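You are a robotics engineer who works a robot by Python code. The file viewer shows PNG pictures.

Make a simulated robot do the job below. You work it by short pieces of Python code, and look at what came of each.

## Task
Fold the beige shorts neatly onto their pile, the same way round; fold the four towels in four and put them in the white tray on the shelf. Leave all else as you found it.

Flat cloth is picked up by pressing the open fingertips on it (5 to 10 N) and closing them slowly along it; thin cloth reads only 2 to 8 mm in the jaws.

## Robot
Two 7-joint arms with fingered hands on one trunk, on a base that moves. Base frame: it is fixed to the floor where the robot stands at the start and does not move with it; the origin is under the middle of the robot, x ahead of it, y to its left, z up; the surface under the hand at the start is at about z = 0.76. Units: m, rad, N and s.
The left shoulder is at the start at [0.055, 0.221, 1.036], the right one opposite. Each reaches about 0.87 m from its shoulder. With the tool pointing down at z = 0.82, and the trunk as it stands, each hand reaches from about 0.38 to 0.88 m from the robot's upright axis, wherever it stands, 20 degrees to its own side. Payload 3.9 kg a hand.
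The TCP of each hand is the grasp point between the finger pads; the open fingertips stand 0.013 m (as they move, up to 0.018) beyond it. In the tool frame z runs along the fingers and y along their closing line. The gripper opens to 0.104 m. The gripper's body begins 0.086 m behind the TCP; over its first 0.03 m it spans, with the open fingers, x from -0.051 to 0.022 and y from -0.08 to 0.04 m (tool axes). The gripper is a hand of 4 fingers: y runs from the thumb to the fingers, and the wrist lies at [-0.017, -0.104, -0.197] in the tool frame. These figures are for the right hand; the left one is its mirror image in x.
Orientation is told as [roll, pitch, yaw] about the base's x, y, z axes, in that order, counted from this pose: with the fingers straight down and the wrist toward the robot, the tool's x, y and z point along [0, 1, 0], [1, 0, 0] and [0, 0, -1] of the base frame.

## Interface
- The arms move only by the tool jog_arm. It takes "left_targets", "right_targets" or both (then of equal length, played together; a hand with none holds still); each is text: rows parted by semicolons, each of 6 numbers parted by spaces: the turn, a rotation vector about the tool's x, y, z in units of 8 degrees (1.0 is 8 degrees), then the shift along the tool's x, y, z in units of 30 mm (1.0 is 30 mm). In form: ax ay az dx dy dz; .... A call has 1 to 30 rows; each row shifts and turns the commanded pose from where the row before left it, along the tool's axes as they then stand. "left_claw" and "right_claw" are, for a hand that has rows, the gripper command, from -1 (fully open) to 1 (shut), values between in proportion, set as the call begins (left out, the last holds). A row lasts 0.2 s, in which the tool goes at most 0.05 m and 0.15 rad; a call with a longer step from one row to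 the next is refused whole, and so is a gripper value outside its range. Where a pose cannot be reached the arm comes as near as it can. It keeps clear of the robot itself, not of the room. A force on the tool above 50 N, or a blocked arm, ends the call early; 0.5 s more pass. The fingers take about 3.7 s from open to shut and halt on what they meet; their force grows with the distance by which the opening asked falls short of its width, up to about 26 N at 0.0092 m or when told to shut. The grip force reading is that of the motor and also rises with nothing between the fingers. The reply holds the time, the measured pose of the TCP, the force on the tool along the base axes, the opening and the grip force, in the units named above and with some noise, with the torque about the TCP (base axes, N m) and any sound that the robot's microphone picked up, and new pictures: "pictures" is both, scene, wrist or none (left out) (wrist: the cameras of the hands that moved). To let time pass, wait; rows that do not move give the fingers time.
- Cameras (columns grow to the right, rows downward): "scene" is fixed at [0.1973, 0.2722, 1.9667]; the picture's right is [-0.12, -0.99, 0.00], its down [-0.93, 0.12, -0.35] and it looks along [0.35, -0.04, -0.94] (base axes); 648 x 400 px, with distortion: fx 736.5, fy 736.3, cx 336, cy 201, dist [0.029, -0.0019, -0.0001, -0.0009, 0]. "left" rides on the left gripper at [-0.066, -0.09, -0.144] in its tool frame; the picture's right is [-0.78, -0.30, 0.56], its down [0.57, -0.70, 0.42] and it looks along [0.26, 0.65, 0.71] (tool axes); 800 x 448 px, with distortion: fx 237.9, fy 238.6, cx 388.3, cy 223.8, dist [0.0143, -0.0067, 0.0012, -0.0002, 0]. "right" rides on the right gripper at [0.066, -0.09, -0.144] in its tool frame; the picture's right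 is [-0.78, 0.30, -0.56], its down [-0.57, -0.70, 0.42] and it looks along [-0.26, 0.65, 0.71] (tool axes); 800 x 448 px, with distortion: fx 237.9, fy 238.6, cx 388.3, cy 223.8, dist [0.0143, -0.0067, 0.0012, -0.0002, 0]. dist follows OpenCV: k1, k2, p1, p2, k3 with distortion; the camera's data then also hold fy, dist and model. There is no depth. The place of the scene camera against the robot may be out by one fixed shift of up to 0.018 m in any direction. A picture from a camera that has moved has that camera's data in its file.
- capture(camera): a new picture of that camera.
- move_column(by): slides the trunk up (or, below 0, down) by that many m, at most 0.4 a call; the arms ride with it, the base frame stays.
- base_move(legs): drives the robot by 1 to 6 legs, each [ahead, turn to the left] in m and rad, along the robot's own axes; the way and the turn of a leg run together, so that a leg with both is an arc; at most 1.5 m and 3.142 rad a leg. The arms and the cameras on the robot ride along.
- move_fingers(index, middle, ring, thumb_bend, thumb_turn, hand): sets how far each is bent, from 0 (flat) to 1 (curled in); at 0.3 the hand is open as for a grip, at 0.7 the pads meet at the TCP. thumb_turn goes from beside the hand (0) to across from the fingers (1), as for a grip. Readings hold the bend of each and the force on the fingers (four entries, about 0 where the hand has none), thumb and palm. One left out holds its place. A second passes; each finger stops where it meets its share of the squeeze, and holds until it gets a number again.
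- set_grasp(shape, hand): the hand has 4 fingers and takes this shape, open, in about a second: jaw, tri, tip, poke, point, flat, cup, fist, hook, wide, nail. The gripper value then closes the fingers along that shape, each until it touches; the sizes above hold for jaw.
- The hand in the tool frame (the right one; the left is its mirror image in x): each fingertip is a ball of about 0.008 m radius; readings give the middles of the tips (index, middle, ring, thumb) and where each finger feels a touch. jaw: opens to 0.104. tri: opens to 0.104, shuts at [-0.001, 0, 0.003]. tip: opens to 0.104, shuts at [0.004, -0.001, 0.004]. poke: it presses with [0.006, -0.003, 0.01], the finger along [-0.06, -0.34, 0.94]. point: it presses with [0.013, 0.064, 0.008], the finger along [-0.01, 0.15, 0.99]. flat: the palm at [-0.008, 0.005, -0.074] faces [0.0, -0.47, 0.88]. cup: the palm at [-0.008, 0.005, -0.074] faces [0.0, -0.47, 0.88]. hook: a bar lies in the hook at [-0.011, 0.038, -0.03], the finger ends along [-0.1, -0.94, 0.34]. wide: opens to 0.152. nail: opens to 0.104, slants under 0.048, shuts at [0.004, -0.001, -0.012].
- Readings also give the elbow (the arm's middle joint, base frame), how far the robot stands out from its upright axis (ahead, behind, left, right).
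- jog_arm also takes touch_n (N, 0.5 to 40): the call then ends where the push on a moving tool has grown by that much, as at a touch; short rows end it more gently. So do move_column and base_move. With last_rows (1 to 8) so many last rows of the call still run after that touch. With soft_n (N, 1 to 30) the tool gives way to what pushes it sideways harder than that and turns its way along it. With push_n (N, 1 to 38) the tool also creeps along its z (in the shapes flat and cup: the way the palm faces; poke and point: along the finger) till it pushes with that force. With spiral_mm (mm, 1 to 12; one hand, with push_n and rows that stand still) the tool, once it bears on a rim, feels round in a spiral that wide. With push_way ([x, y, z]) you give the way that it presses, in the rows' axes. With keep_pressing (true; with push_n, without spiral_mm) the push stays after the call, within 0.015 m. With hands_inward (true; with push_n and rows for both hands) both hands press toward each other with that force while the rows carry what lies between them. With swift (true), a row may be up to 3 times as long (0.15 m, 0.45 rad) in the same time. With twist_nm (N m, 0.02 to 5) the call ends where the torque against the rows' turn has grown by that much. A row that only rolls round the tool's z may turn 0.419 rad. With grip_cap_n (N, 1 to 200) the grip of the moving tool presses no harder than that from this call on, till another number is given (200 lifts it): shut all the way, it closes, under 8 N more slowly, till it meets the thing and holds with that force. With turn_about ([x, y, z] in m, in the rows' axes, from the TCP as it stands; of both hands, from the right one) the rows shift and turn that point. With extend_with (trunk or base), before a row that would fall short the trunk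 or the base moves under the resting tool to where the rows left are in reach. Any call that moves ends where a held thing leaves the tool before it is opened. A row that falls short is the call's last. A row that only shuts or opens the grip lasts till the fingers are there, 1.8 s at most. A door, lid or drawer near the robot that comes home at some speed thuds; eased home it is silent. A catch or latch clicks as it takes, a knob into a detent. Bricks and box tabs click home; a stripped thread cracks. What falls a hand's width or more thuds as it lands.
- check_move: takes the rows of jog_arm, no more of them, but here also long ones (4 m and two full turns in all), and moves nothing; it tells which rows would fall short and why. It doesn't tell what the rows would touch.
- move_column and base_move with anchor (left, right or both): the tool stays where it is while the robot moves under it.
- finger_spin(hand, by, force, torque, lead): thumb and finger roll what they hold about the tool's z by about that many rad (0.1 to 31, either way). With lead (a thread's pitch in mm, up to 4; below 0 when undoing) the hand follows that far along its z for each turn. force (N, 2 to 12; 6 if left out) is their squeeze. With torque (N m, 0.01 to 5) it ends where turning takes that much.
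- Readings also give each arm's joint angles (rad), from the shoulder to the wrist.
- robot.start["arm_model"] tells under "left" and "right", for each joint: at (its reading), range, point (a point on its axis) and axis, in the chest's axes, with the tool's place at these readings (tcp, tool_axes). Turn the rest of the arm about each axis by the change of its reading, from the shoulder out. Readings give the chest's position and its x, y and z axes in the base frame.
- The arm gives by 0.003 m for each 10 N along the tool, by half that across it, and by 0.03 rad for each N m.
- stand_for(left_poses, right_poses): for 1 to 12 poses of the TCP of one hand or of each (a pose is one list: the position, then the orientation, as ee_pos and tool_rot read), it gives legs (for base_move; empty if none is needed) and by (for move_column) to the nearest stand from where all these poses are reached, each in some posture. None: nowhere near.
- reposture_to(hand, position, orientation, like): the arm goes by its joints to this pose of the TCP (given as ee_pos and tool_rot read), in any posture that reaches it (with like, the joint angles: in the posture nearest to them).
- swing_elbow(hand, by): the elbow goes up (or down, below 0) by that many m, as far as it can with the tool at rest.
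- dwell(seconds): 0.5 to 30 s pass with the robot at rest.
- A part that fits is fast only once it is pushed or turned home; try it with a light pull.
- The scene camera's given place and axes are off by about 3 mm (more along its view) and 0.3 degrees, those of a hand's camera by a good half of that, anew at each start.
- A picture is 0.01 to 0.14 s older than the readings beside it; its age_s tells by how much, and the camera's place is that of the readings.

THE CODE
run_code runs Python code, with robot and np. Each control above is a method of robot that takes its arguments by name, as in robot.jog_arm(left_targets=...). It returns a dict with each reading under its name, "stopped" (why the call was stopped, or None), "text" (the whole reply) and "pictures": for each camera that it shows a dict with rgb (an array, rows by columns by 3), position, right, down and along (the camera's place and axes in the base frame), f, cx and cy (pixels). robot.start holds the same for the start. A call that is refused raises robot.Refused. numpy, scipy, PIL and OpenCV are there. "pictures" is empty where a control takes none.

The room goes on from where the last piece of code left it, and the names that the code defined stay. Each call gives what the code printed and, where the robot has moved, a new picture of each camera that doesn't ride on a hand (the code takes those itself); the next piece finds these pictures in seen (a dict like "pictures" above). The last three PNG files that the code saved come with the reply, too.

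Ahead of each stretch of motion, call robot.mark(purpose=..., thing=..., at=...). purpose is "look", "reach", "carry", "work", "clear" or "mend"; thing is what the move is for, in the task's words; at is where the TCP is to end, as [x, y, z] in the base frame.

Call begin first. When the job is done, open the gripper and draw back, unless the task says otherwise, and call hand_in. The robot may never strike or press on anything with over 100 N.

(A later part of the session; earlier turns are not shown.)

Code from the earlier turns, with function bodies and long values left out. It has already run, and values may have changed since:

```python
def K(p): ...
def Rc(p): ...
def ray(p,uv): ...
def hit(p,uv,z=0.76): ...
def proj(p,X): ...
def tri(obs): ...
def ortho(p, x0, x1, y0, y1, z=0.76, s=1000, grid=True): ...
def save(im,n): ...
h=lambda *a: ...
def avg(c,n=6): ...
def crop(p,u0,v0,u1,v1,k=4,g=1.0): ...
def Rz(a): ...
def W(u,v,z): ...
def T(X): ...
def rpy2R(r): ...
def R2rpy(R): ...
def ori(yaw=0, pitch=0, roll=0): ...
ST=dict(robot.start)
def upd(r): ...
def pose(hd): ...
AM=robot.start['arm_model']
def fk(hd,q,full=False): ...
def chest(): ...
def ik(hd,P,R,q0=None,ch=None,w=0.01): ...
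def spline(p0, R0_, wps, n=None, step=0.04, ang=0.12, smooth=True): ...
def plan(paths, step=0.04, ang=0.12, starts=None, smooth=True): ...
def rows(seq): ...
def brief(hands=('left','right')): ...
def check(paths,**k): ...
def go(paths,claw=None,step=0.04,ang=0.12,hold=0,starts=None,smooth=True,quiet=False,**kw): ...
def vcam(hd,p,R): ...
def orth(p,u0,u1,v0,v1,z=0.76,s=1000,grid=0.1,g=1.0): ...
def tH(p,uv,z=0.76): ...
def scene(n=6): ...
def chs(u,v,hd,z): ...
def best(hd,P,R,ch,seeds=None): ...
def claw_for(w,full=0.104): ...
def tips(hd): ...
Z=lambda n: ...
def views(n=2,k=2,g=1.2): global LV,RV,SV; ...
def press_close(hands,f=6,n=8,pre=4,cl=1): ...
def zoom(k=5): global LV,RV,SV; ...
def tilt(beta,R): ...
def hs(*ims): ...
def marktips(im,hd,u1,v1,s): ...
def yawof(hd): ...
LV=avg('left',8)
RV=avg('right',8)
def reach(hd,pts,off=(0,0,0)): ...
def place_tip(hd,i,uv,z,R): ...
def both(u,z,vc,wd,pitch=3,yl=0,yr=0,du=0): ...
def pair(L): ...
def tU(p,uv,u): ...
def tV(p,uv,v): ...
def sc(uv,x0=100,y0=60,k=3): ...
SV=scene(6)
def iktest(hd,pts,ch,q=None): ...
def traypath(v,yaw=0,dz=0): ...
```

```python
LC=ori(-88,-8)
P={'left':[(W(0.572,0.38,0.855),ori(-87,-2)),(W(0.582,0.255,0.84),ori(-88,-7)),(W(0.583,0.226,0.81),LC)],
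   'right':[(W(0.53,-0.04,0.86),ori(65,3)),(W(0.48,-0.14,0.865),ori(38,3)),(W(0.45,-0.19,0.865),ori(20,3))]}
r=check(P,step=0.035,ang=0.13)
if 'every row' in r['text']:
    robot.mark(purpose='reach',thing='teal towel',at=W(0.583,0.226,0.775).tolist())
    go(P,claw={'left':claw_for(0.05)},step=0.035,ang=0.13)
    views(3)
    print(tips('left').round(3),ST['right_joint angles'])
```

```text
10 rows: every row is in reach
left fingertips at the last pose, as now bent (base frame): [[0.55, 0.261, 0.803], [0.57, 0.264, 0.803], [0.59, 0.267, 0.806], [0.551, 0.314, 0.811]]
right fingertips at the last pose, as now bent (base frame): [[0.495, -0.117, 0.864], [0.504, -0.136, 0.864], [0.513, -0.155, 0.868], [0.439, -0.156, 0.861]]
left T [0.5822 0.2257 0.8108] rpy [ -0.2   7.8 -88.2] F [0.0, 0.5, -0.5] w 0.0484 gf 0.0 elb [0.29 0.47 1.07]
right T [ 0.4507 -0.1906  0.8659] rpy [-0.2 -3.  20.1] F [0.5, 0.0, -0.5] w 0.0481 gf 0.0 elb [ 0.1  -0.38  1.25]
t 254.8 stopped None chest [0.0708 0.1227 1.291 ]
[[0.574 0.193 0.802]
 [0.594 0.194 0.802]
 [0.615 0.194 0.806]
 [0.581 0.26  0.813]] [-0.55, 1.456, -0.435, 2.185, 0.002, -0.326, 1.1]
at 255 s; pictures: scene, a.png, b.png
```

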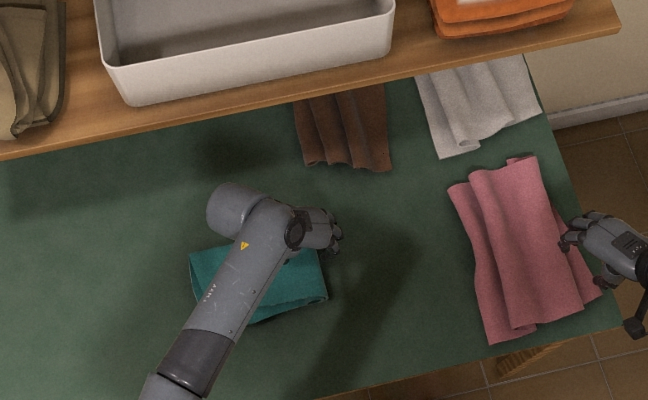

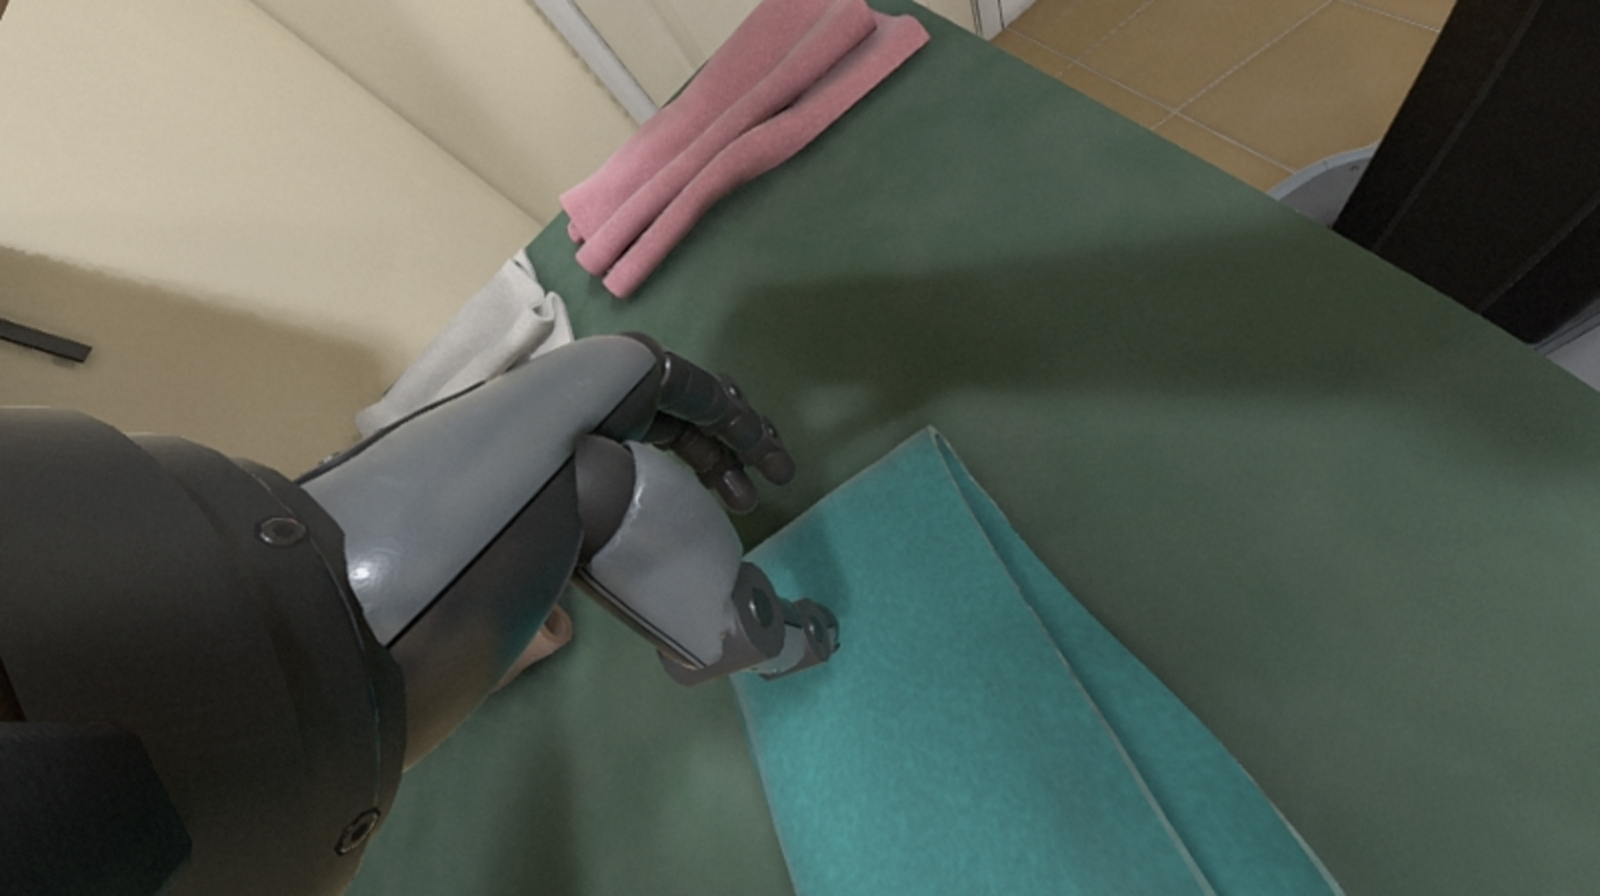

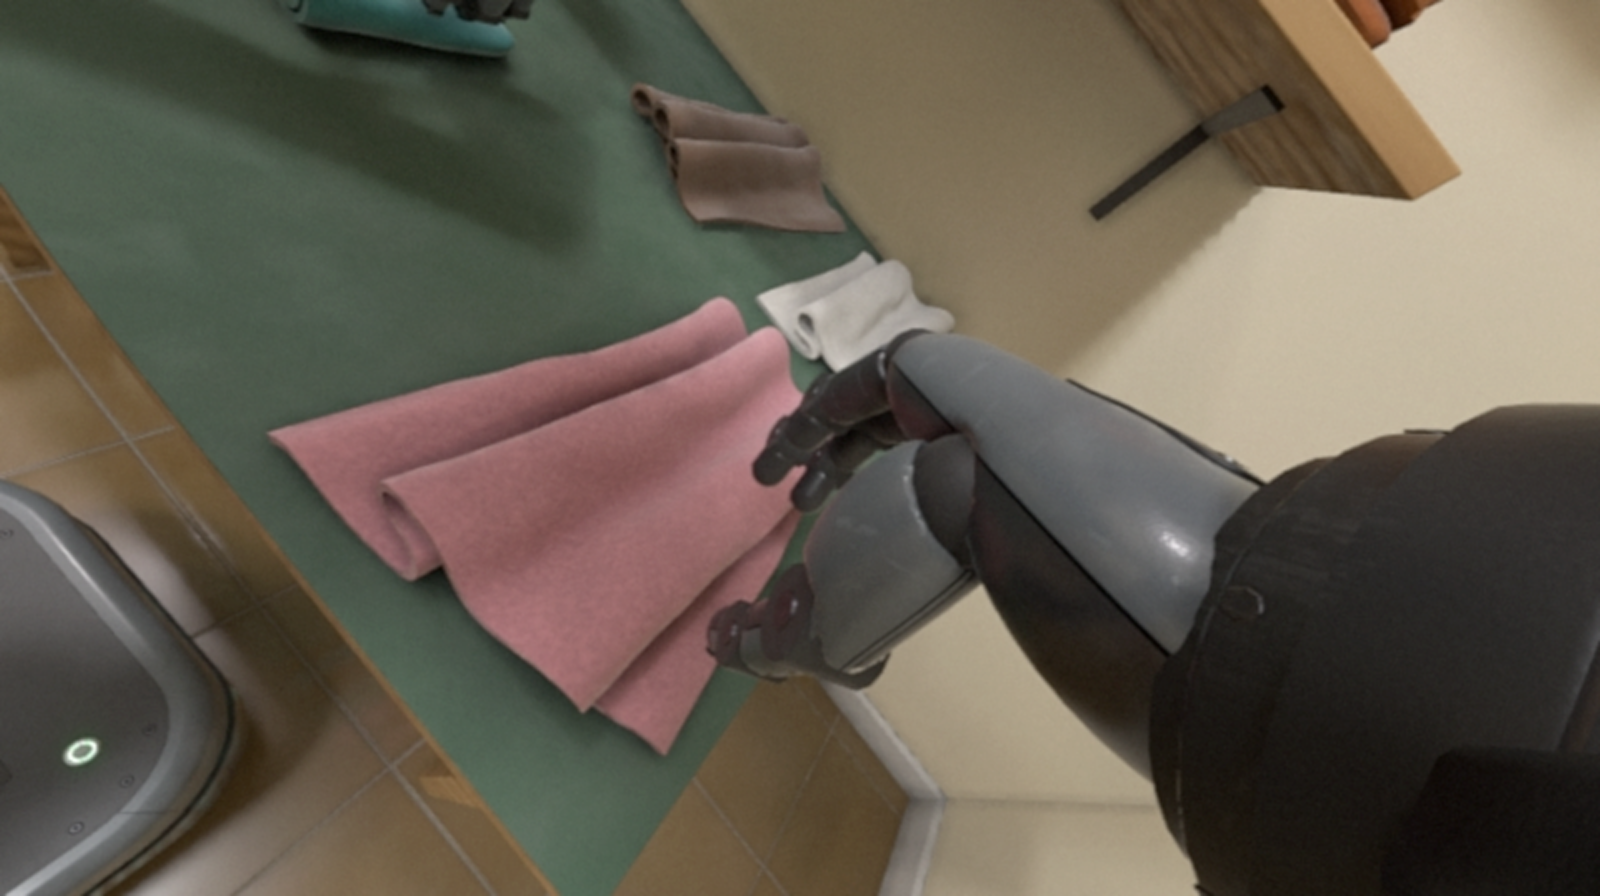

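```python
for uv in [(745,553),(830,497),(932,428)]: print('L',uv,tH(LV,h(*uv),0.778).round(3))
go({'left':[(W(0.583,0.225,0.781),LC)]},step=0.015)
press_close(['left'],f=6,n=6,pre=4)
views(3)
save(hs(crop(RV,130,0,290,70,5,1.6),crop(LV,350,200,490,320,5,1.6)),'c.png')
```

```text
L (745, 553) [0.616 0.206 0.778]
L (830, 497) [0.566 0.205 0.778]
L (932, 428) [0.514 0.203 0.778]
left T [0.5839 0.2246 0.7801] rpy [ -0.2   7.8 -88.2] F [0.0, 0.8, 0.0] w 0.0487 gf 0.1 elb [0.29 0.46 1.07]
t 255.7 stopped None chest [0.0713 0.1227 1.291 ]
left T [0.5838 0.2255 0.7748] rpy [ -0.1   7.9 -88.1] F [0.2, 0.1, 3.2] w 0.0487 gf 0.0 elb [0.29 0.46 1.07]
t 256.6 stopped None chest [0.0709 0.1226 1.2911]
left T [0.5843 0.2284 0.7745] rpy [  0.2   8.5 -87.8] F [-0.8, 3.8, 6.2] w 0.0 gf 26.3 elb [0.29 0.46 1.07]
t 260.2 stopped None chest [0.0704 0.1231 1.2909]
left [[0.577, 0.229, 0.771], [0.595, 0.23, 0.771], [0.613, 0.229, 0.775], [0.584, 0.253, 0.775]]
at 260 s; pictures: scene, a.png, b.png, c.png
```

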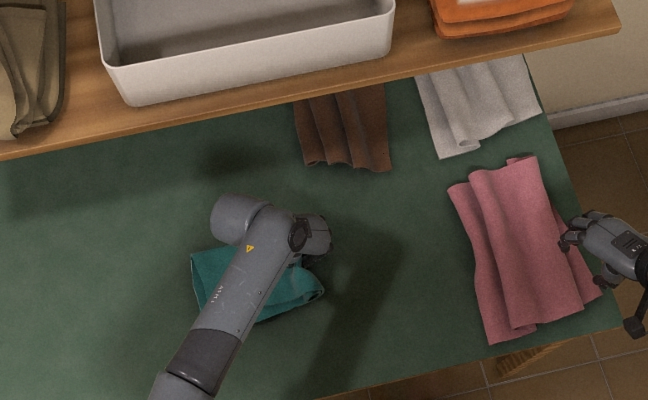

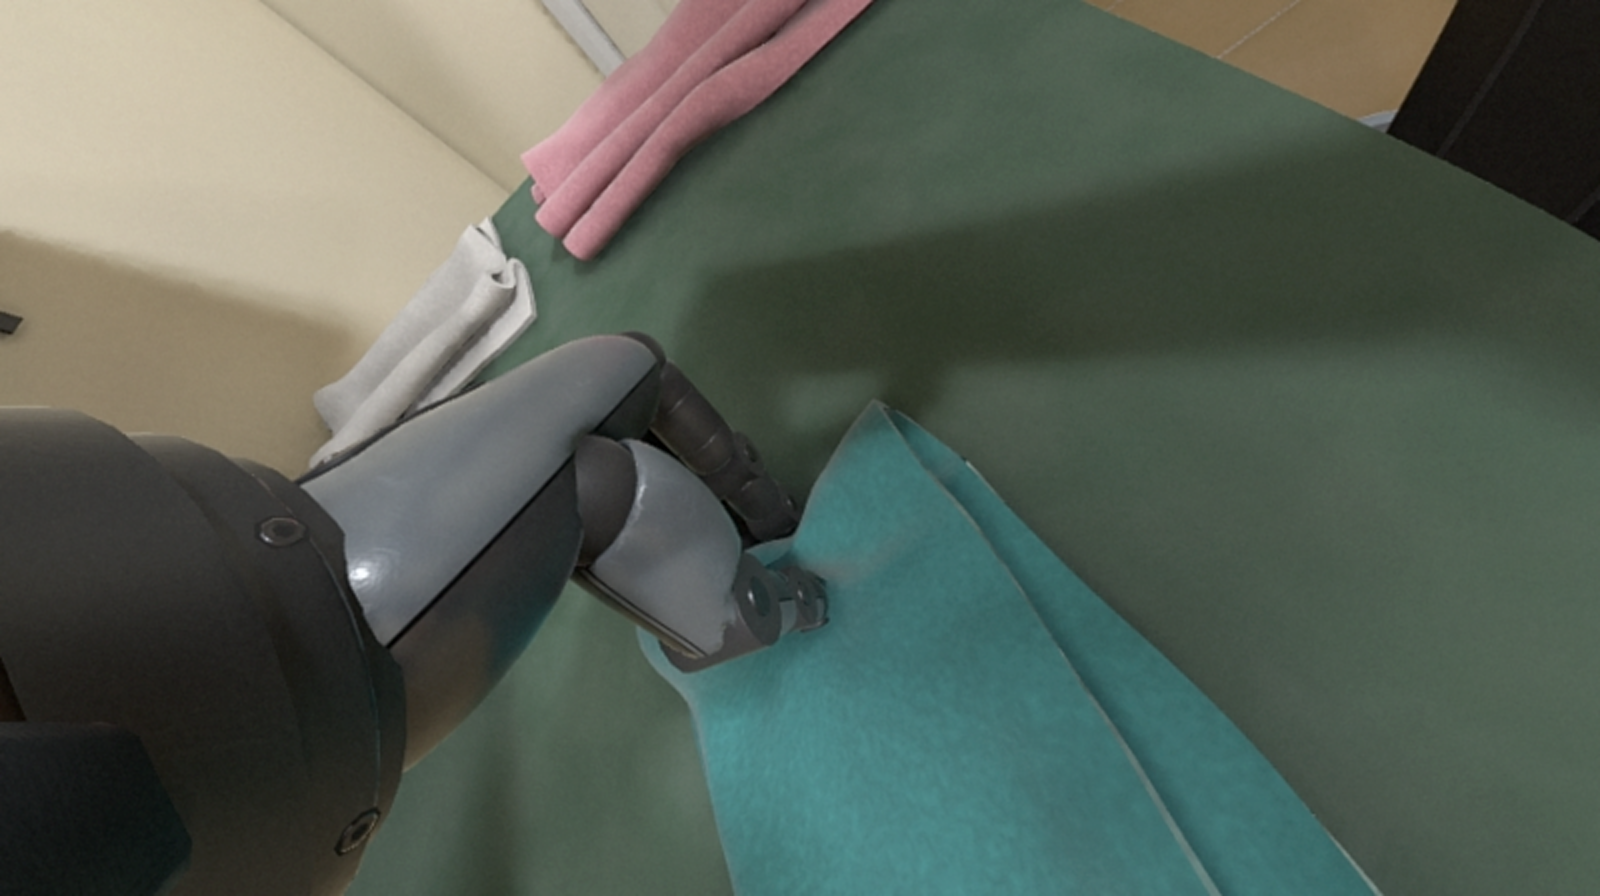

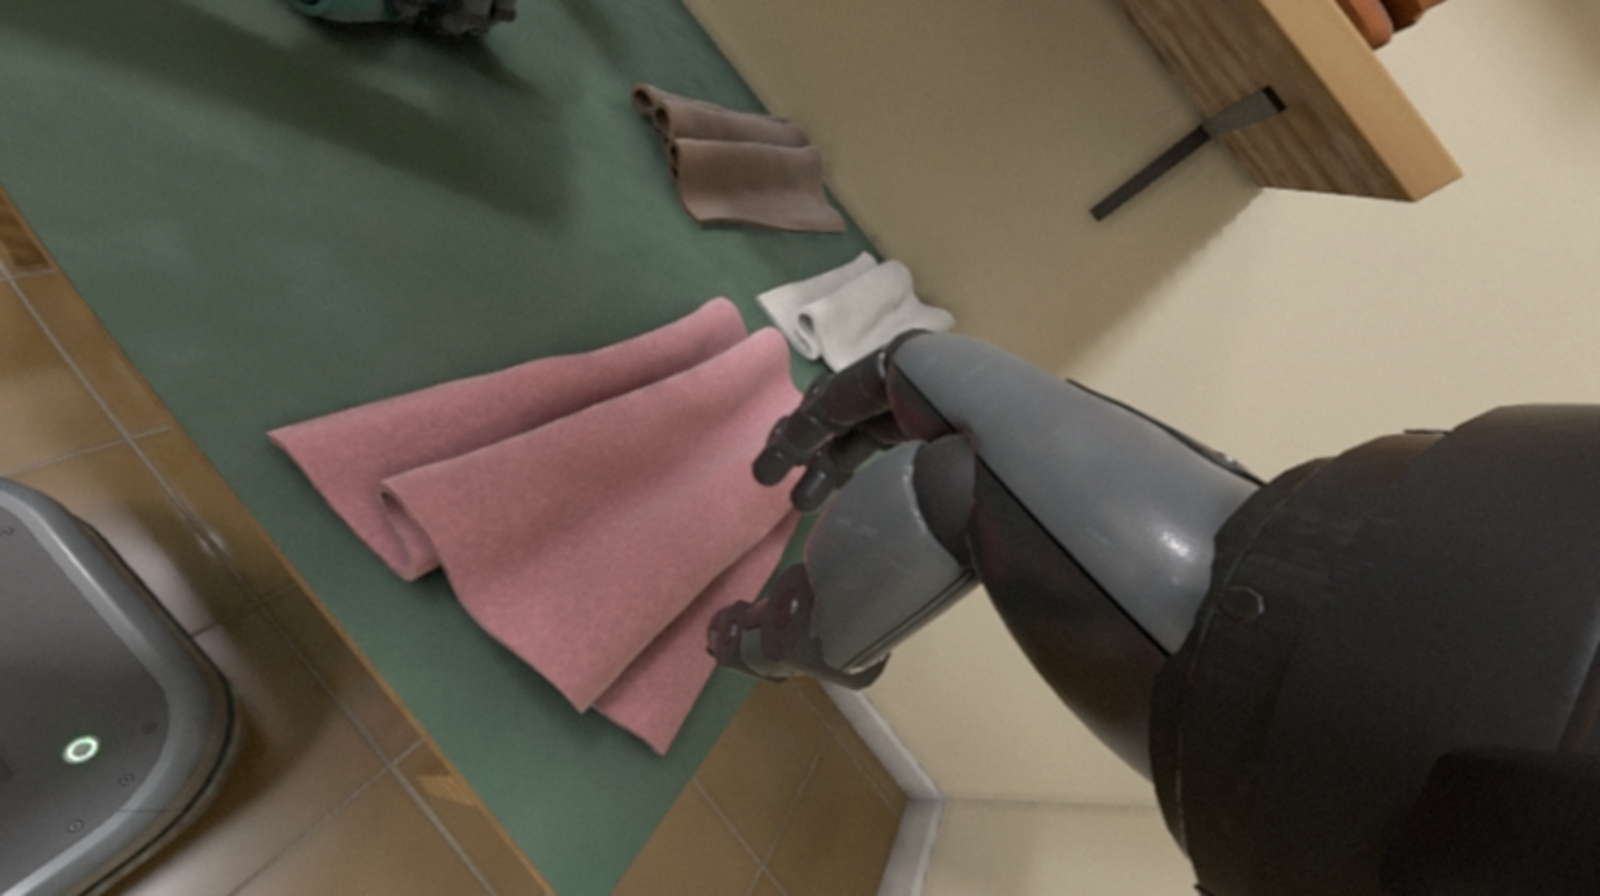

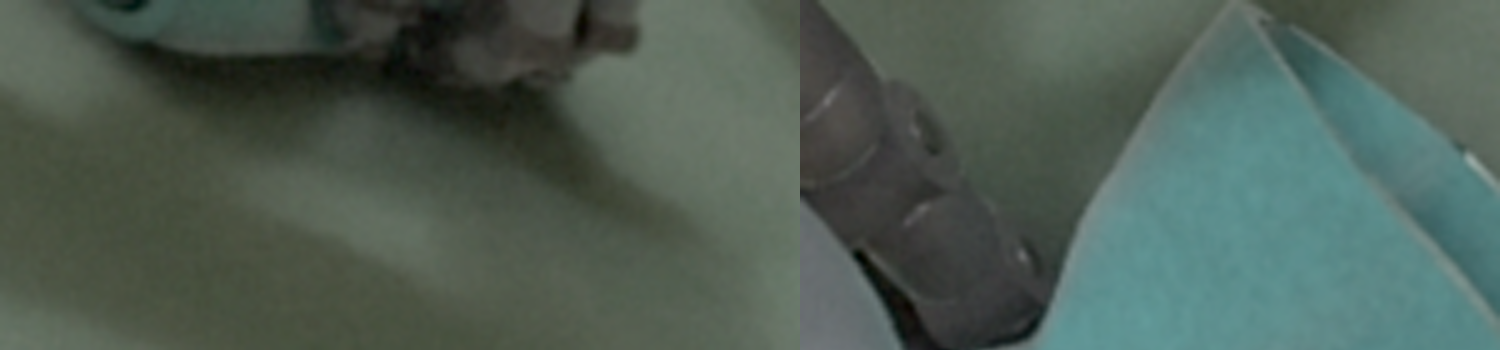

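```python
robot.mark(purpose='carry',thing='teal towel',at=W(0.95,0.325,1.125).tolist())
P={'left':[(W(0.584,0.245,0.825),ori(-88,-5)),(W(0.585,0.30,0.915),ori(-86,2)),(W(0.59,0.325,1.01),ori(-68,12)),(W(0.595,0.325,1.08),ori(-48,25))]}
P2={'left':P['left']+[(W(*p),R) for p,R in traypath(0.325)[:3]]}
check(P2,step=0.04,ang=0.13)
go(P,step=0.035,ang=0.13)
views(1)
```

```text
22 rows: every row is in reach
left fingertips at the last pose, as now bent (base frame): [[0.724, 0.401, 1.358], [0.723, 0.419, 1.358], [0.719, 0.437, 1.362], [0.711, 0.406, 1.339]]
left T [0.5949 0.3257 1.0763] rpy [ -0.5 -25.2 -47.8] F [0.1, 0.5, -1.3] w 0.0 gf 26.4 elb [0.17 0.55 1.09]
t 263.0 stopped None chest [0.0713 0.123  1.291 ]
at 264 s; pictures: scene, a.png, b.png
```

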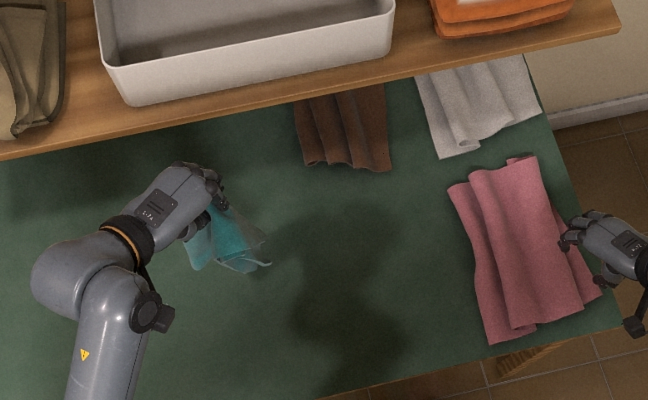

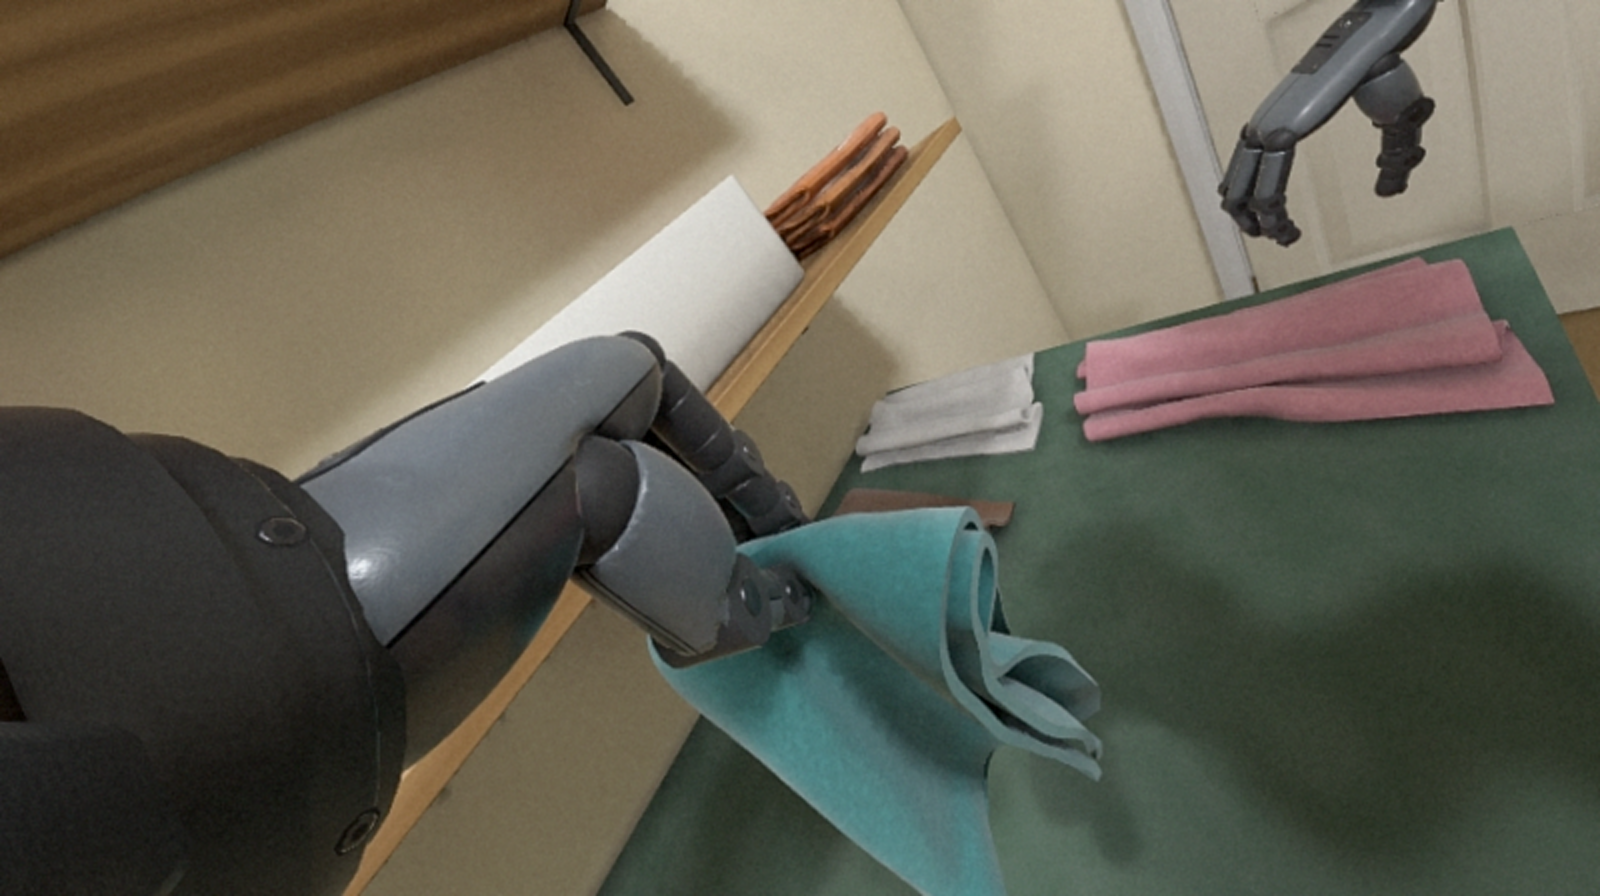

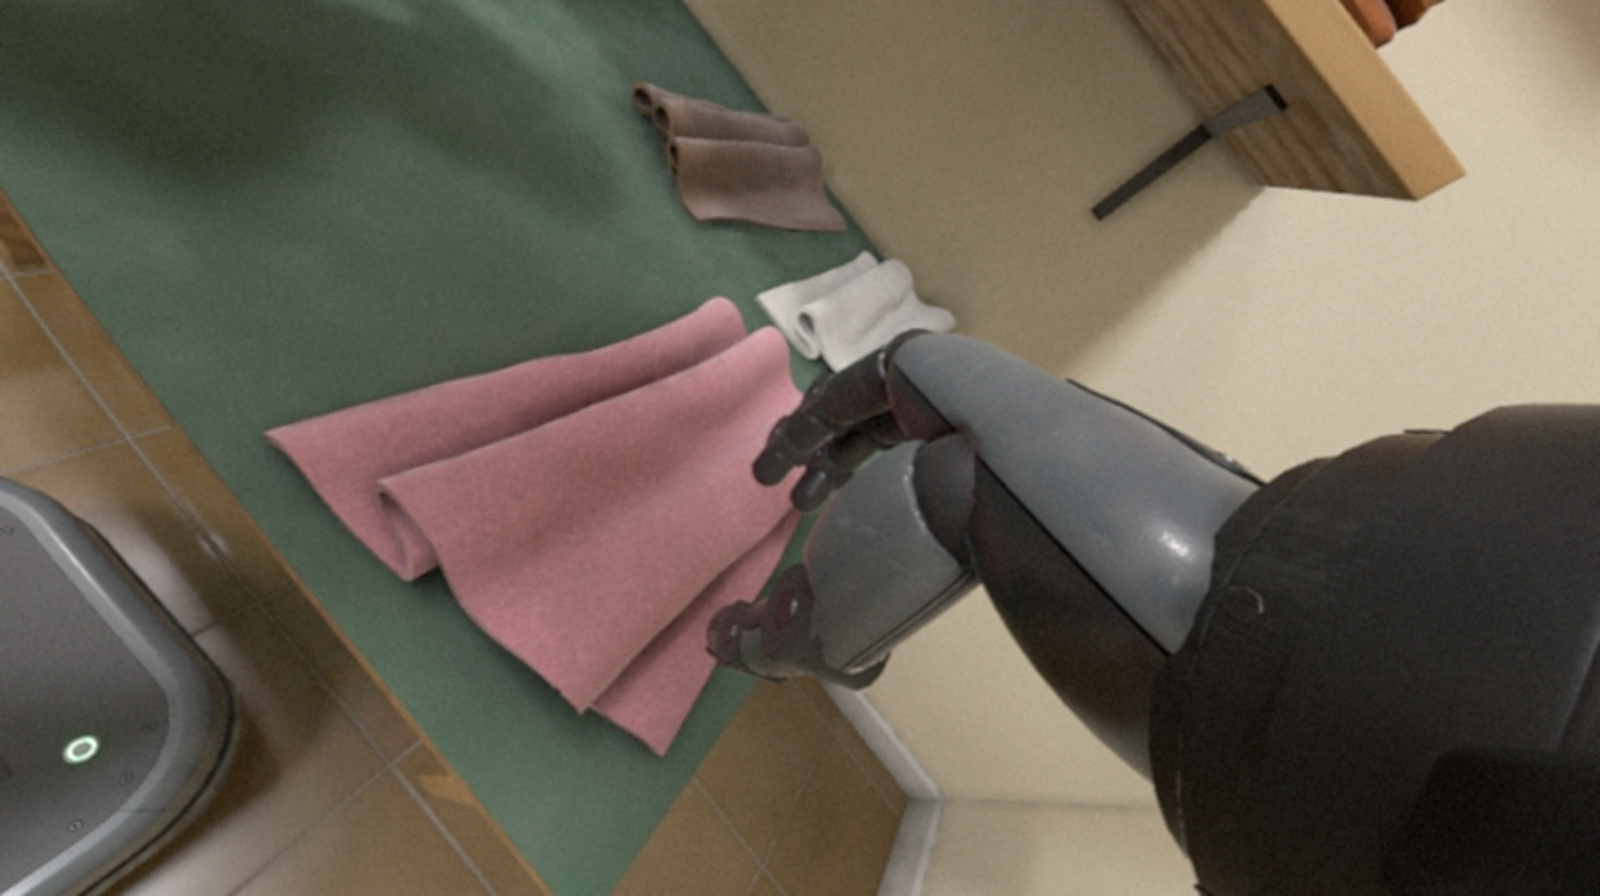

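```python
P={'left':[(W(0.61,0.325,1.20),ori(-22,43)),(W(0.68,0.325,1.35),ori(-3,58)),(W(0.765,0.325,1.368),ori(0,58))]}
check(P,step=0.035,ang=0.13)
go(P,step=0.035,ang=0.13)
views(1)
save(crop(SV,0,0,440,200,3,1.2),'b.png')
```

```text
12 rows: every row is in reach
left fingertips at the last pose, as now bent (base frame): [[0.73, 0.399, 1.367], [0.731, 0.417, 1.369], [0.724, 0.435, 1.37], [0.716, 0.409, 1.35]]
left T [0.764  0.3248 1.3682] rpy [ -0.4 -58.1   0.4] F [0.3, 0.6, -1.3] w 0.0 gf 25.8 elb [0.35 0.43 1.1 ]
t 267.3 stopped None chest [0.0707 0.1232 1.291 ]
at 268 s; pictures: scene, a.png, b.png
```

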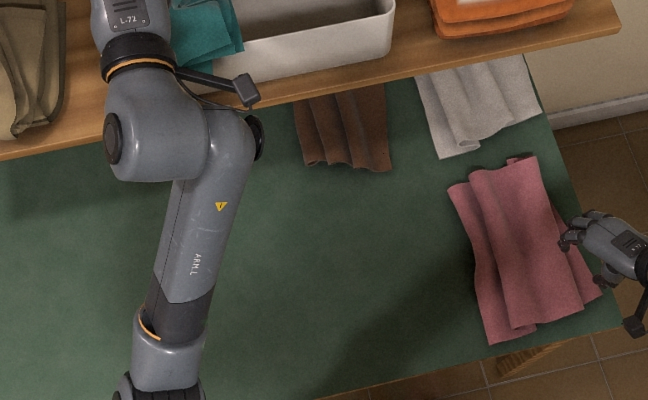

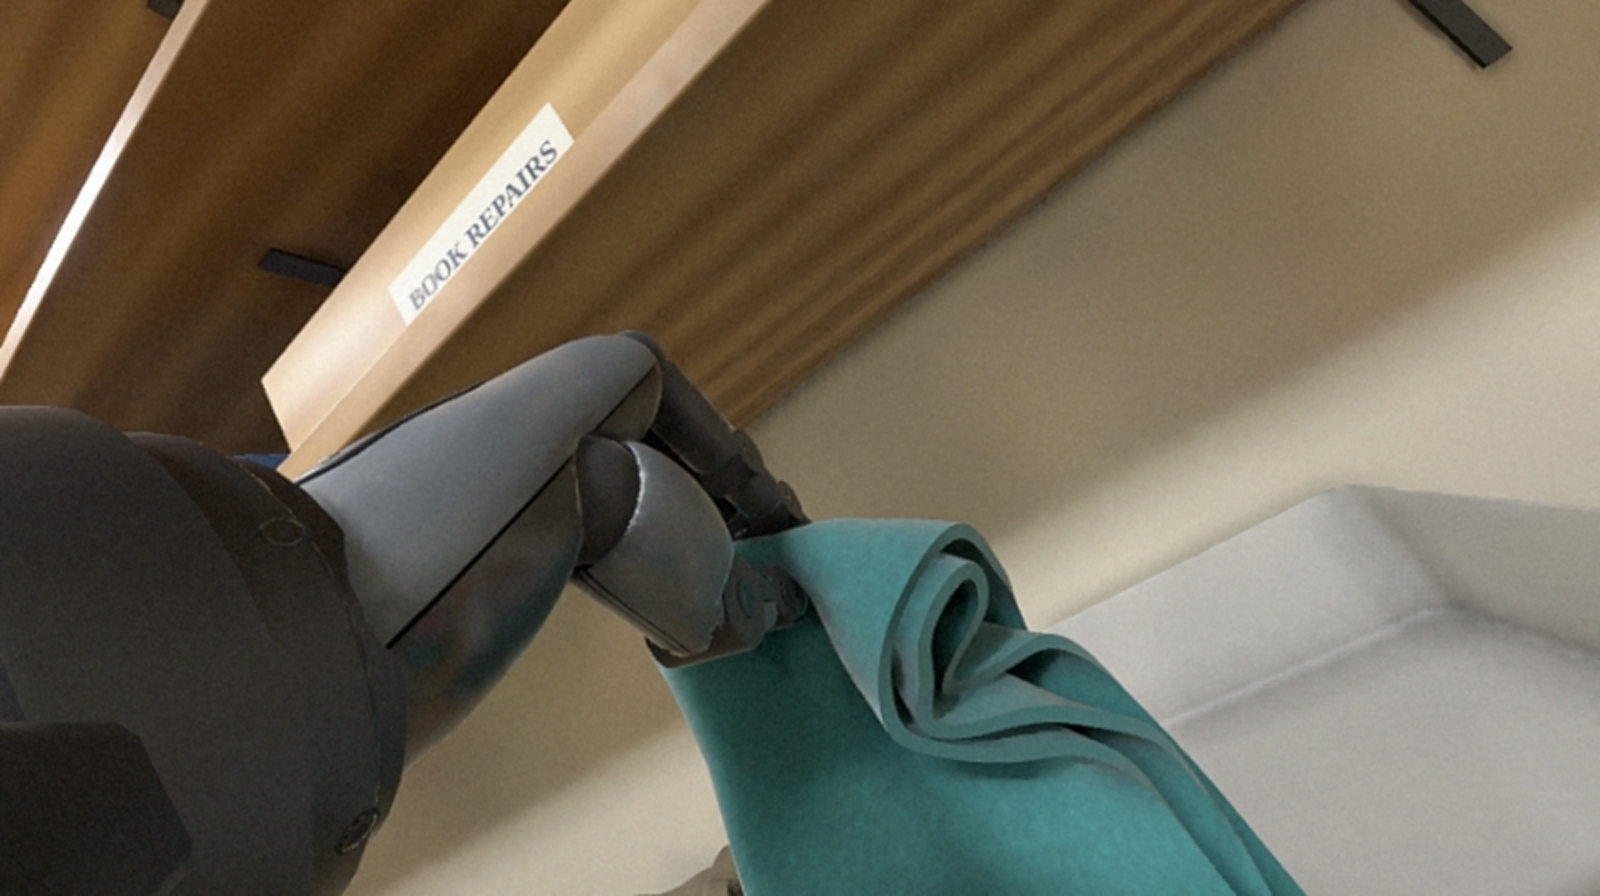

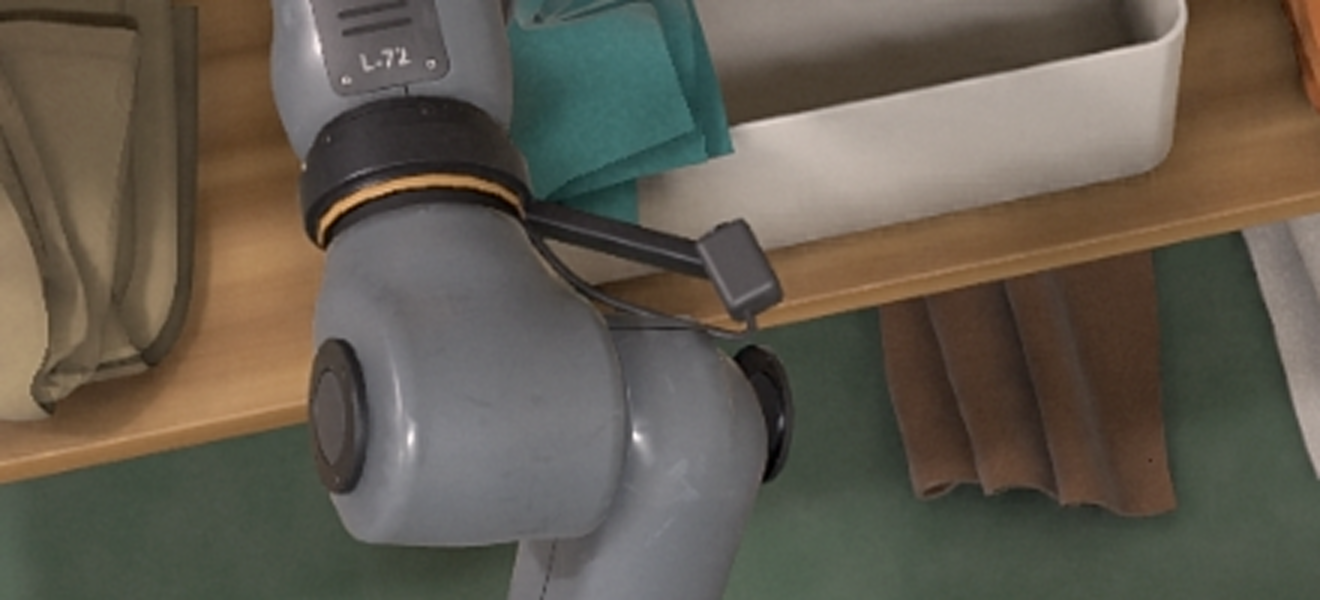

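```python
print('rim',tH(LV,h(1345,487),1.195).round(3),tH(LV,h(1060,622),1.195).round(3),tH(LV,h(1595,508),1.195).round(3))
print('floor',tH(LV,h(1445,605),1.10).round(3),tH(LV,h(1175,725),1.10).round(3),tH(LV,h(1595,655),1.10).round(3))
for uv in [(733,152),(692,130),(637,218),(637,180),(540,200)]:
    print(uv,[tH(SV,sc(uv,0,0),z).round(3).tolist() for z in (1.17,1.20,1.23)])
print('upper shelf',[tU(LV,h(*uv),0.717).round(3).tolist() for uv in [(765,5),(500,268),(330,450)]],[tU(LV,h(*uv),1.045).round(3).tolist() for uv in [(1310,5),(1000,228),(745,430)]])
S2=scene(3);save(crop(S2,100,0,300,110,6,1.2),'b.png')
```

```text
rim [1.021 0.062 1.195] [1.034 0.264 1.195] [0.889 0.057 1.195]
floor [1.029 0.059 1.1  ] [1.025 0.24  1.1  ] [0.945 0.059 1.1  ]
(733, 152) [[0.755, 0.25, 1.17], [0.735, 0.25, 1.2], [0.716, 0.251, 1.23]]
(692, 130) [[0.769, 0.265, 1.17], [0.749, 0.265, 1.2], [0.729, 0.264, 1.23]]
(637, 218) [[0.733, 0.295, 1.17], [0.715, 0.293, 1.2], [0.696, 0.292, 1.23]]
(637, 180) [[0.751, 0.292, 1.17], [0.732, 0.29, 1.2], [0.712, 0.289, 1.23]]
(540, 200) [[0.75, 0.332, 1.17], [0.731, 0.329, 1.2], [0.712, 0.326, 1.23]]
upper shelf [[0.717, 0.228, 1.49], [0.717, 0.34, 1.495], [0.717, 0.446, 1.495]] [[1.045, -0.132, 1.481], [1.045, 0.112, 1.49], [1.045, 0.403, 1.485]]
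at 268 s; pictures: b.png
```

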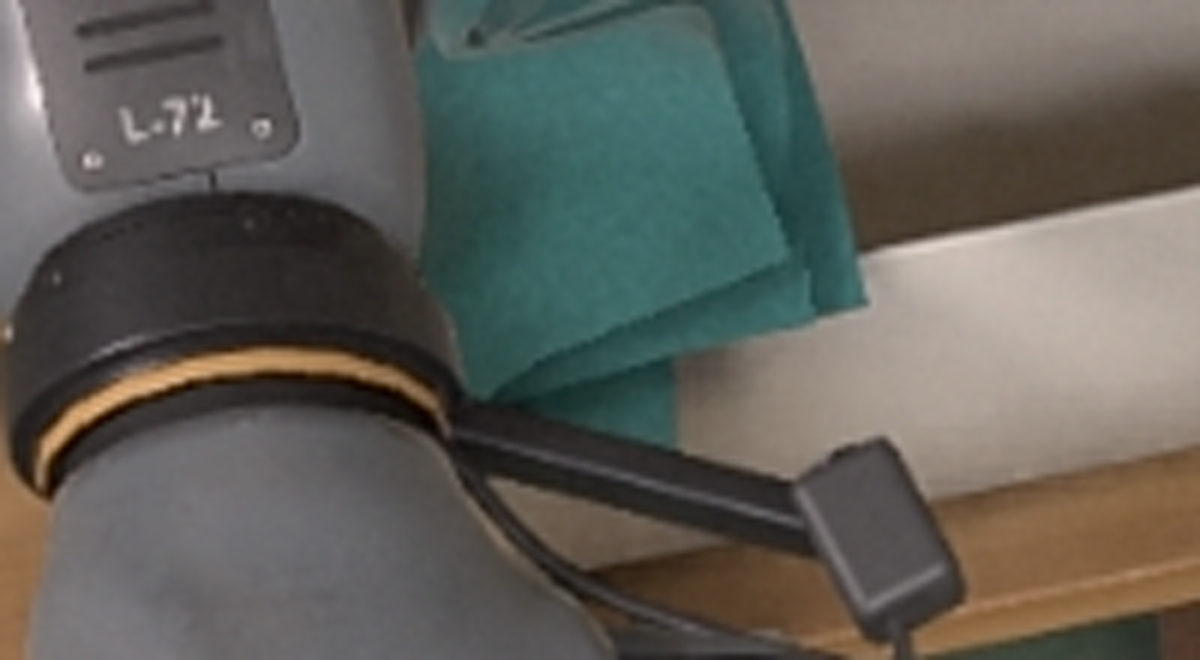

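```python
P={'left':[(W(0.80,0.325,1.375),ori(0,60)),(W(0.828,0.325,1.365),ori(0,58)),(W(0.825,0.325,1.325),ori(0,48))]}
check(P,step=0.025,ang=0.1)
go(P,step=0.02,ang=0.08)
views(1)
save(crop(SV,60,0,360,130,4,1.2),'b.png')
```

```text
5 rows: every row is in reach
left fingertips at the last pose, as now bent (base frame): [[0.79, 0.406, 1.323], [0.793, 0.424, 1.324], [0.785, 0.442, 1.326], [0.774, 0.418, 1.31]]
left T [0.8256 0.3248 1.325 ] rpy [  0.5 -48.1  -0.2] F [0.3, 1.1, -0.7] w 0.0 gf 26.1 elb [0.38 0.42 1.13]
t 269.4 stopped None chest [0.0714 0.1227 1.2909]
at 270 s; pictures: scene, a.png, b.png
```

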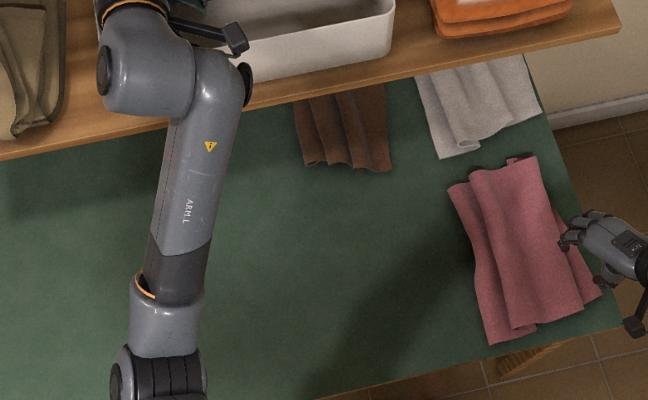

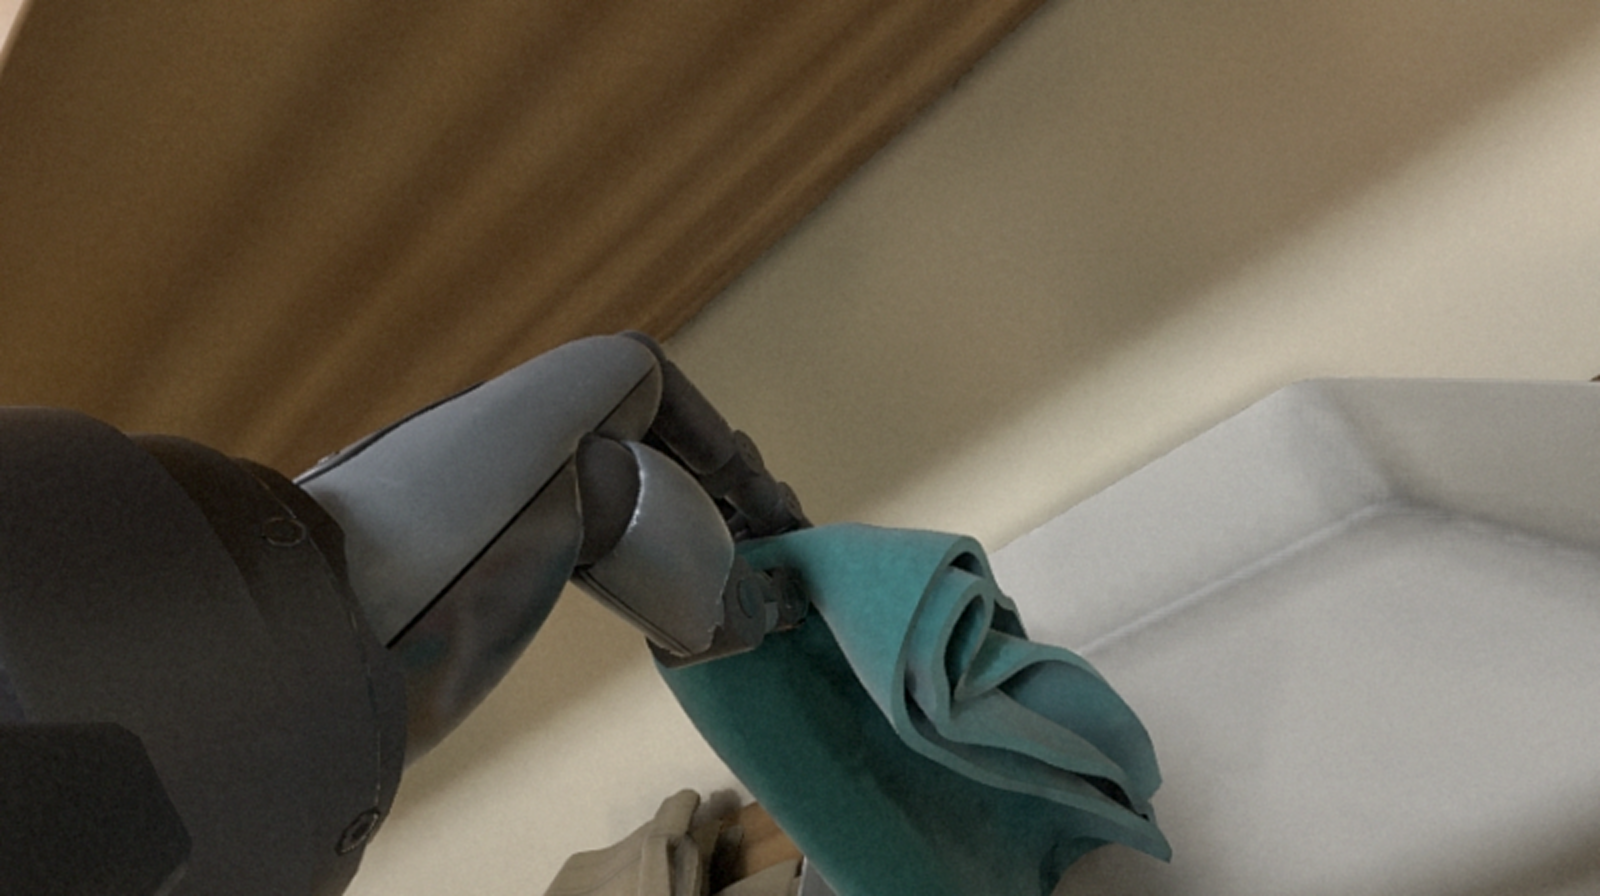

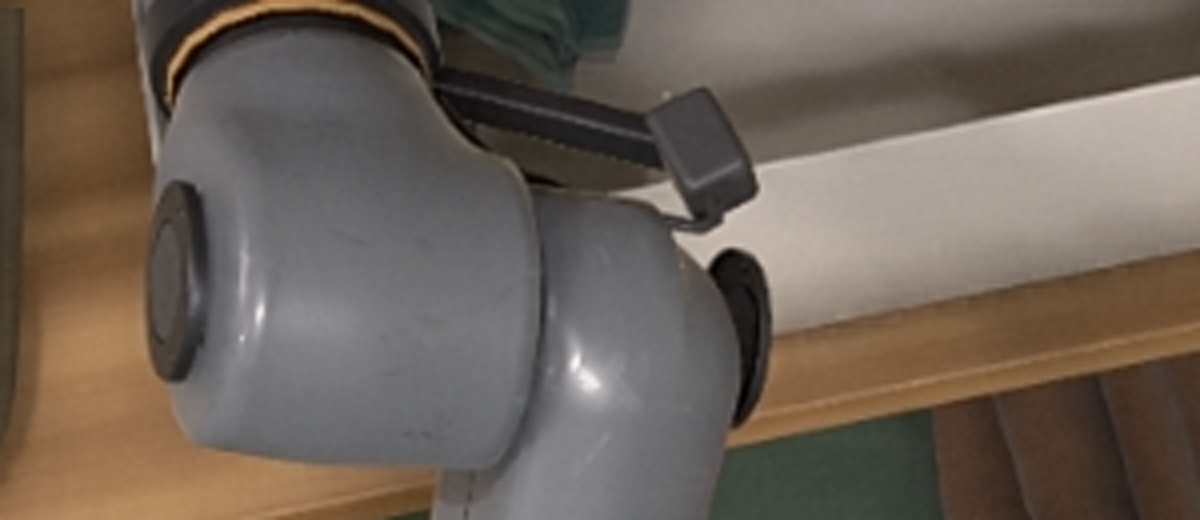

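```python
X,e=tri([(LV,h(1170,860)),(SV,sc((572,88),60,0,4))]);print(T(X).round(3),e)
P={'left':[(W(u,0.325,z),ori(0,t)) for u,z,t in [(0.785,1.305,38),(0.805,1.275,32),(0.855,1.245,27),(0.905,1.20,23),(0.94,1.16,21),(0.952,1.136,20)]]}
r=check(P,step=0.02,ang=0.1)
if 'every row' in r['text']:
    go(P,step=0.02,ang=0.1)
    views(2)
    save(crop(SV,60,0,360,130,4,1.2),'b.png')
```

```text
[0.807 0.285 1.177] [0.008399890060267182, 0.008399890060267043]
16 rows: every row is in reach
left fingertips at the last pose, as now bent (base frame): [[0.913, 0.418, 1.133], [0.916, 0.437, 1.132], [0.91, 0.455, 1.135], [0.893, 0.43, 1.127]]
left T [0.9521 0.324  1.1358] rpy [  0.  -19.9  -0.1] F [-0.3, 0.3, 0.1] w 0.0 gf 26.2 elb [0.44 0.35 1.24]
t 276.2 stopped None chest [0.0712 0.1224 1.2909]
at 276 s; pictures: scene, a.png, b.png
```

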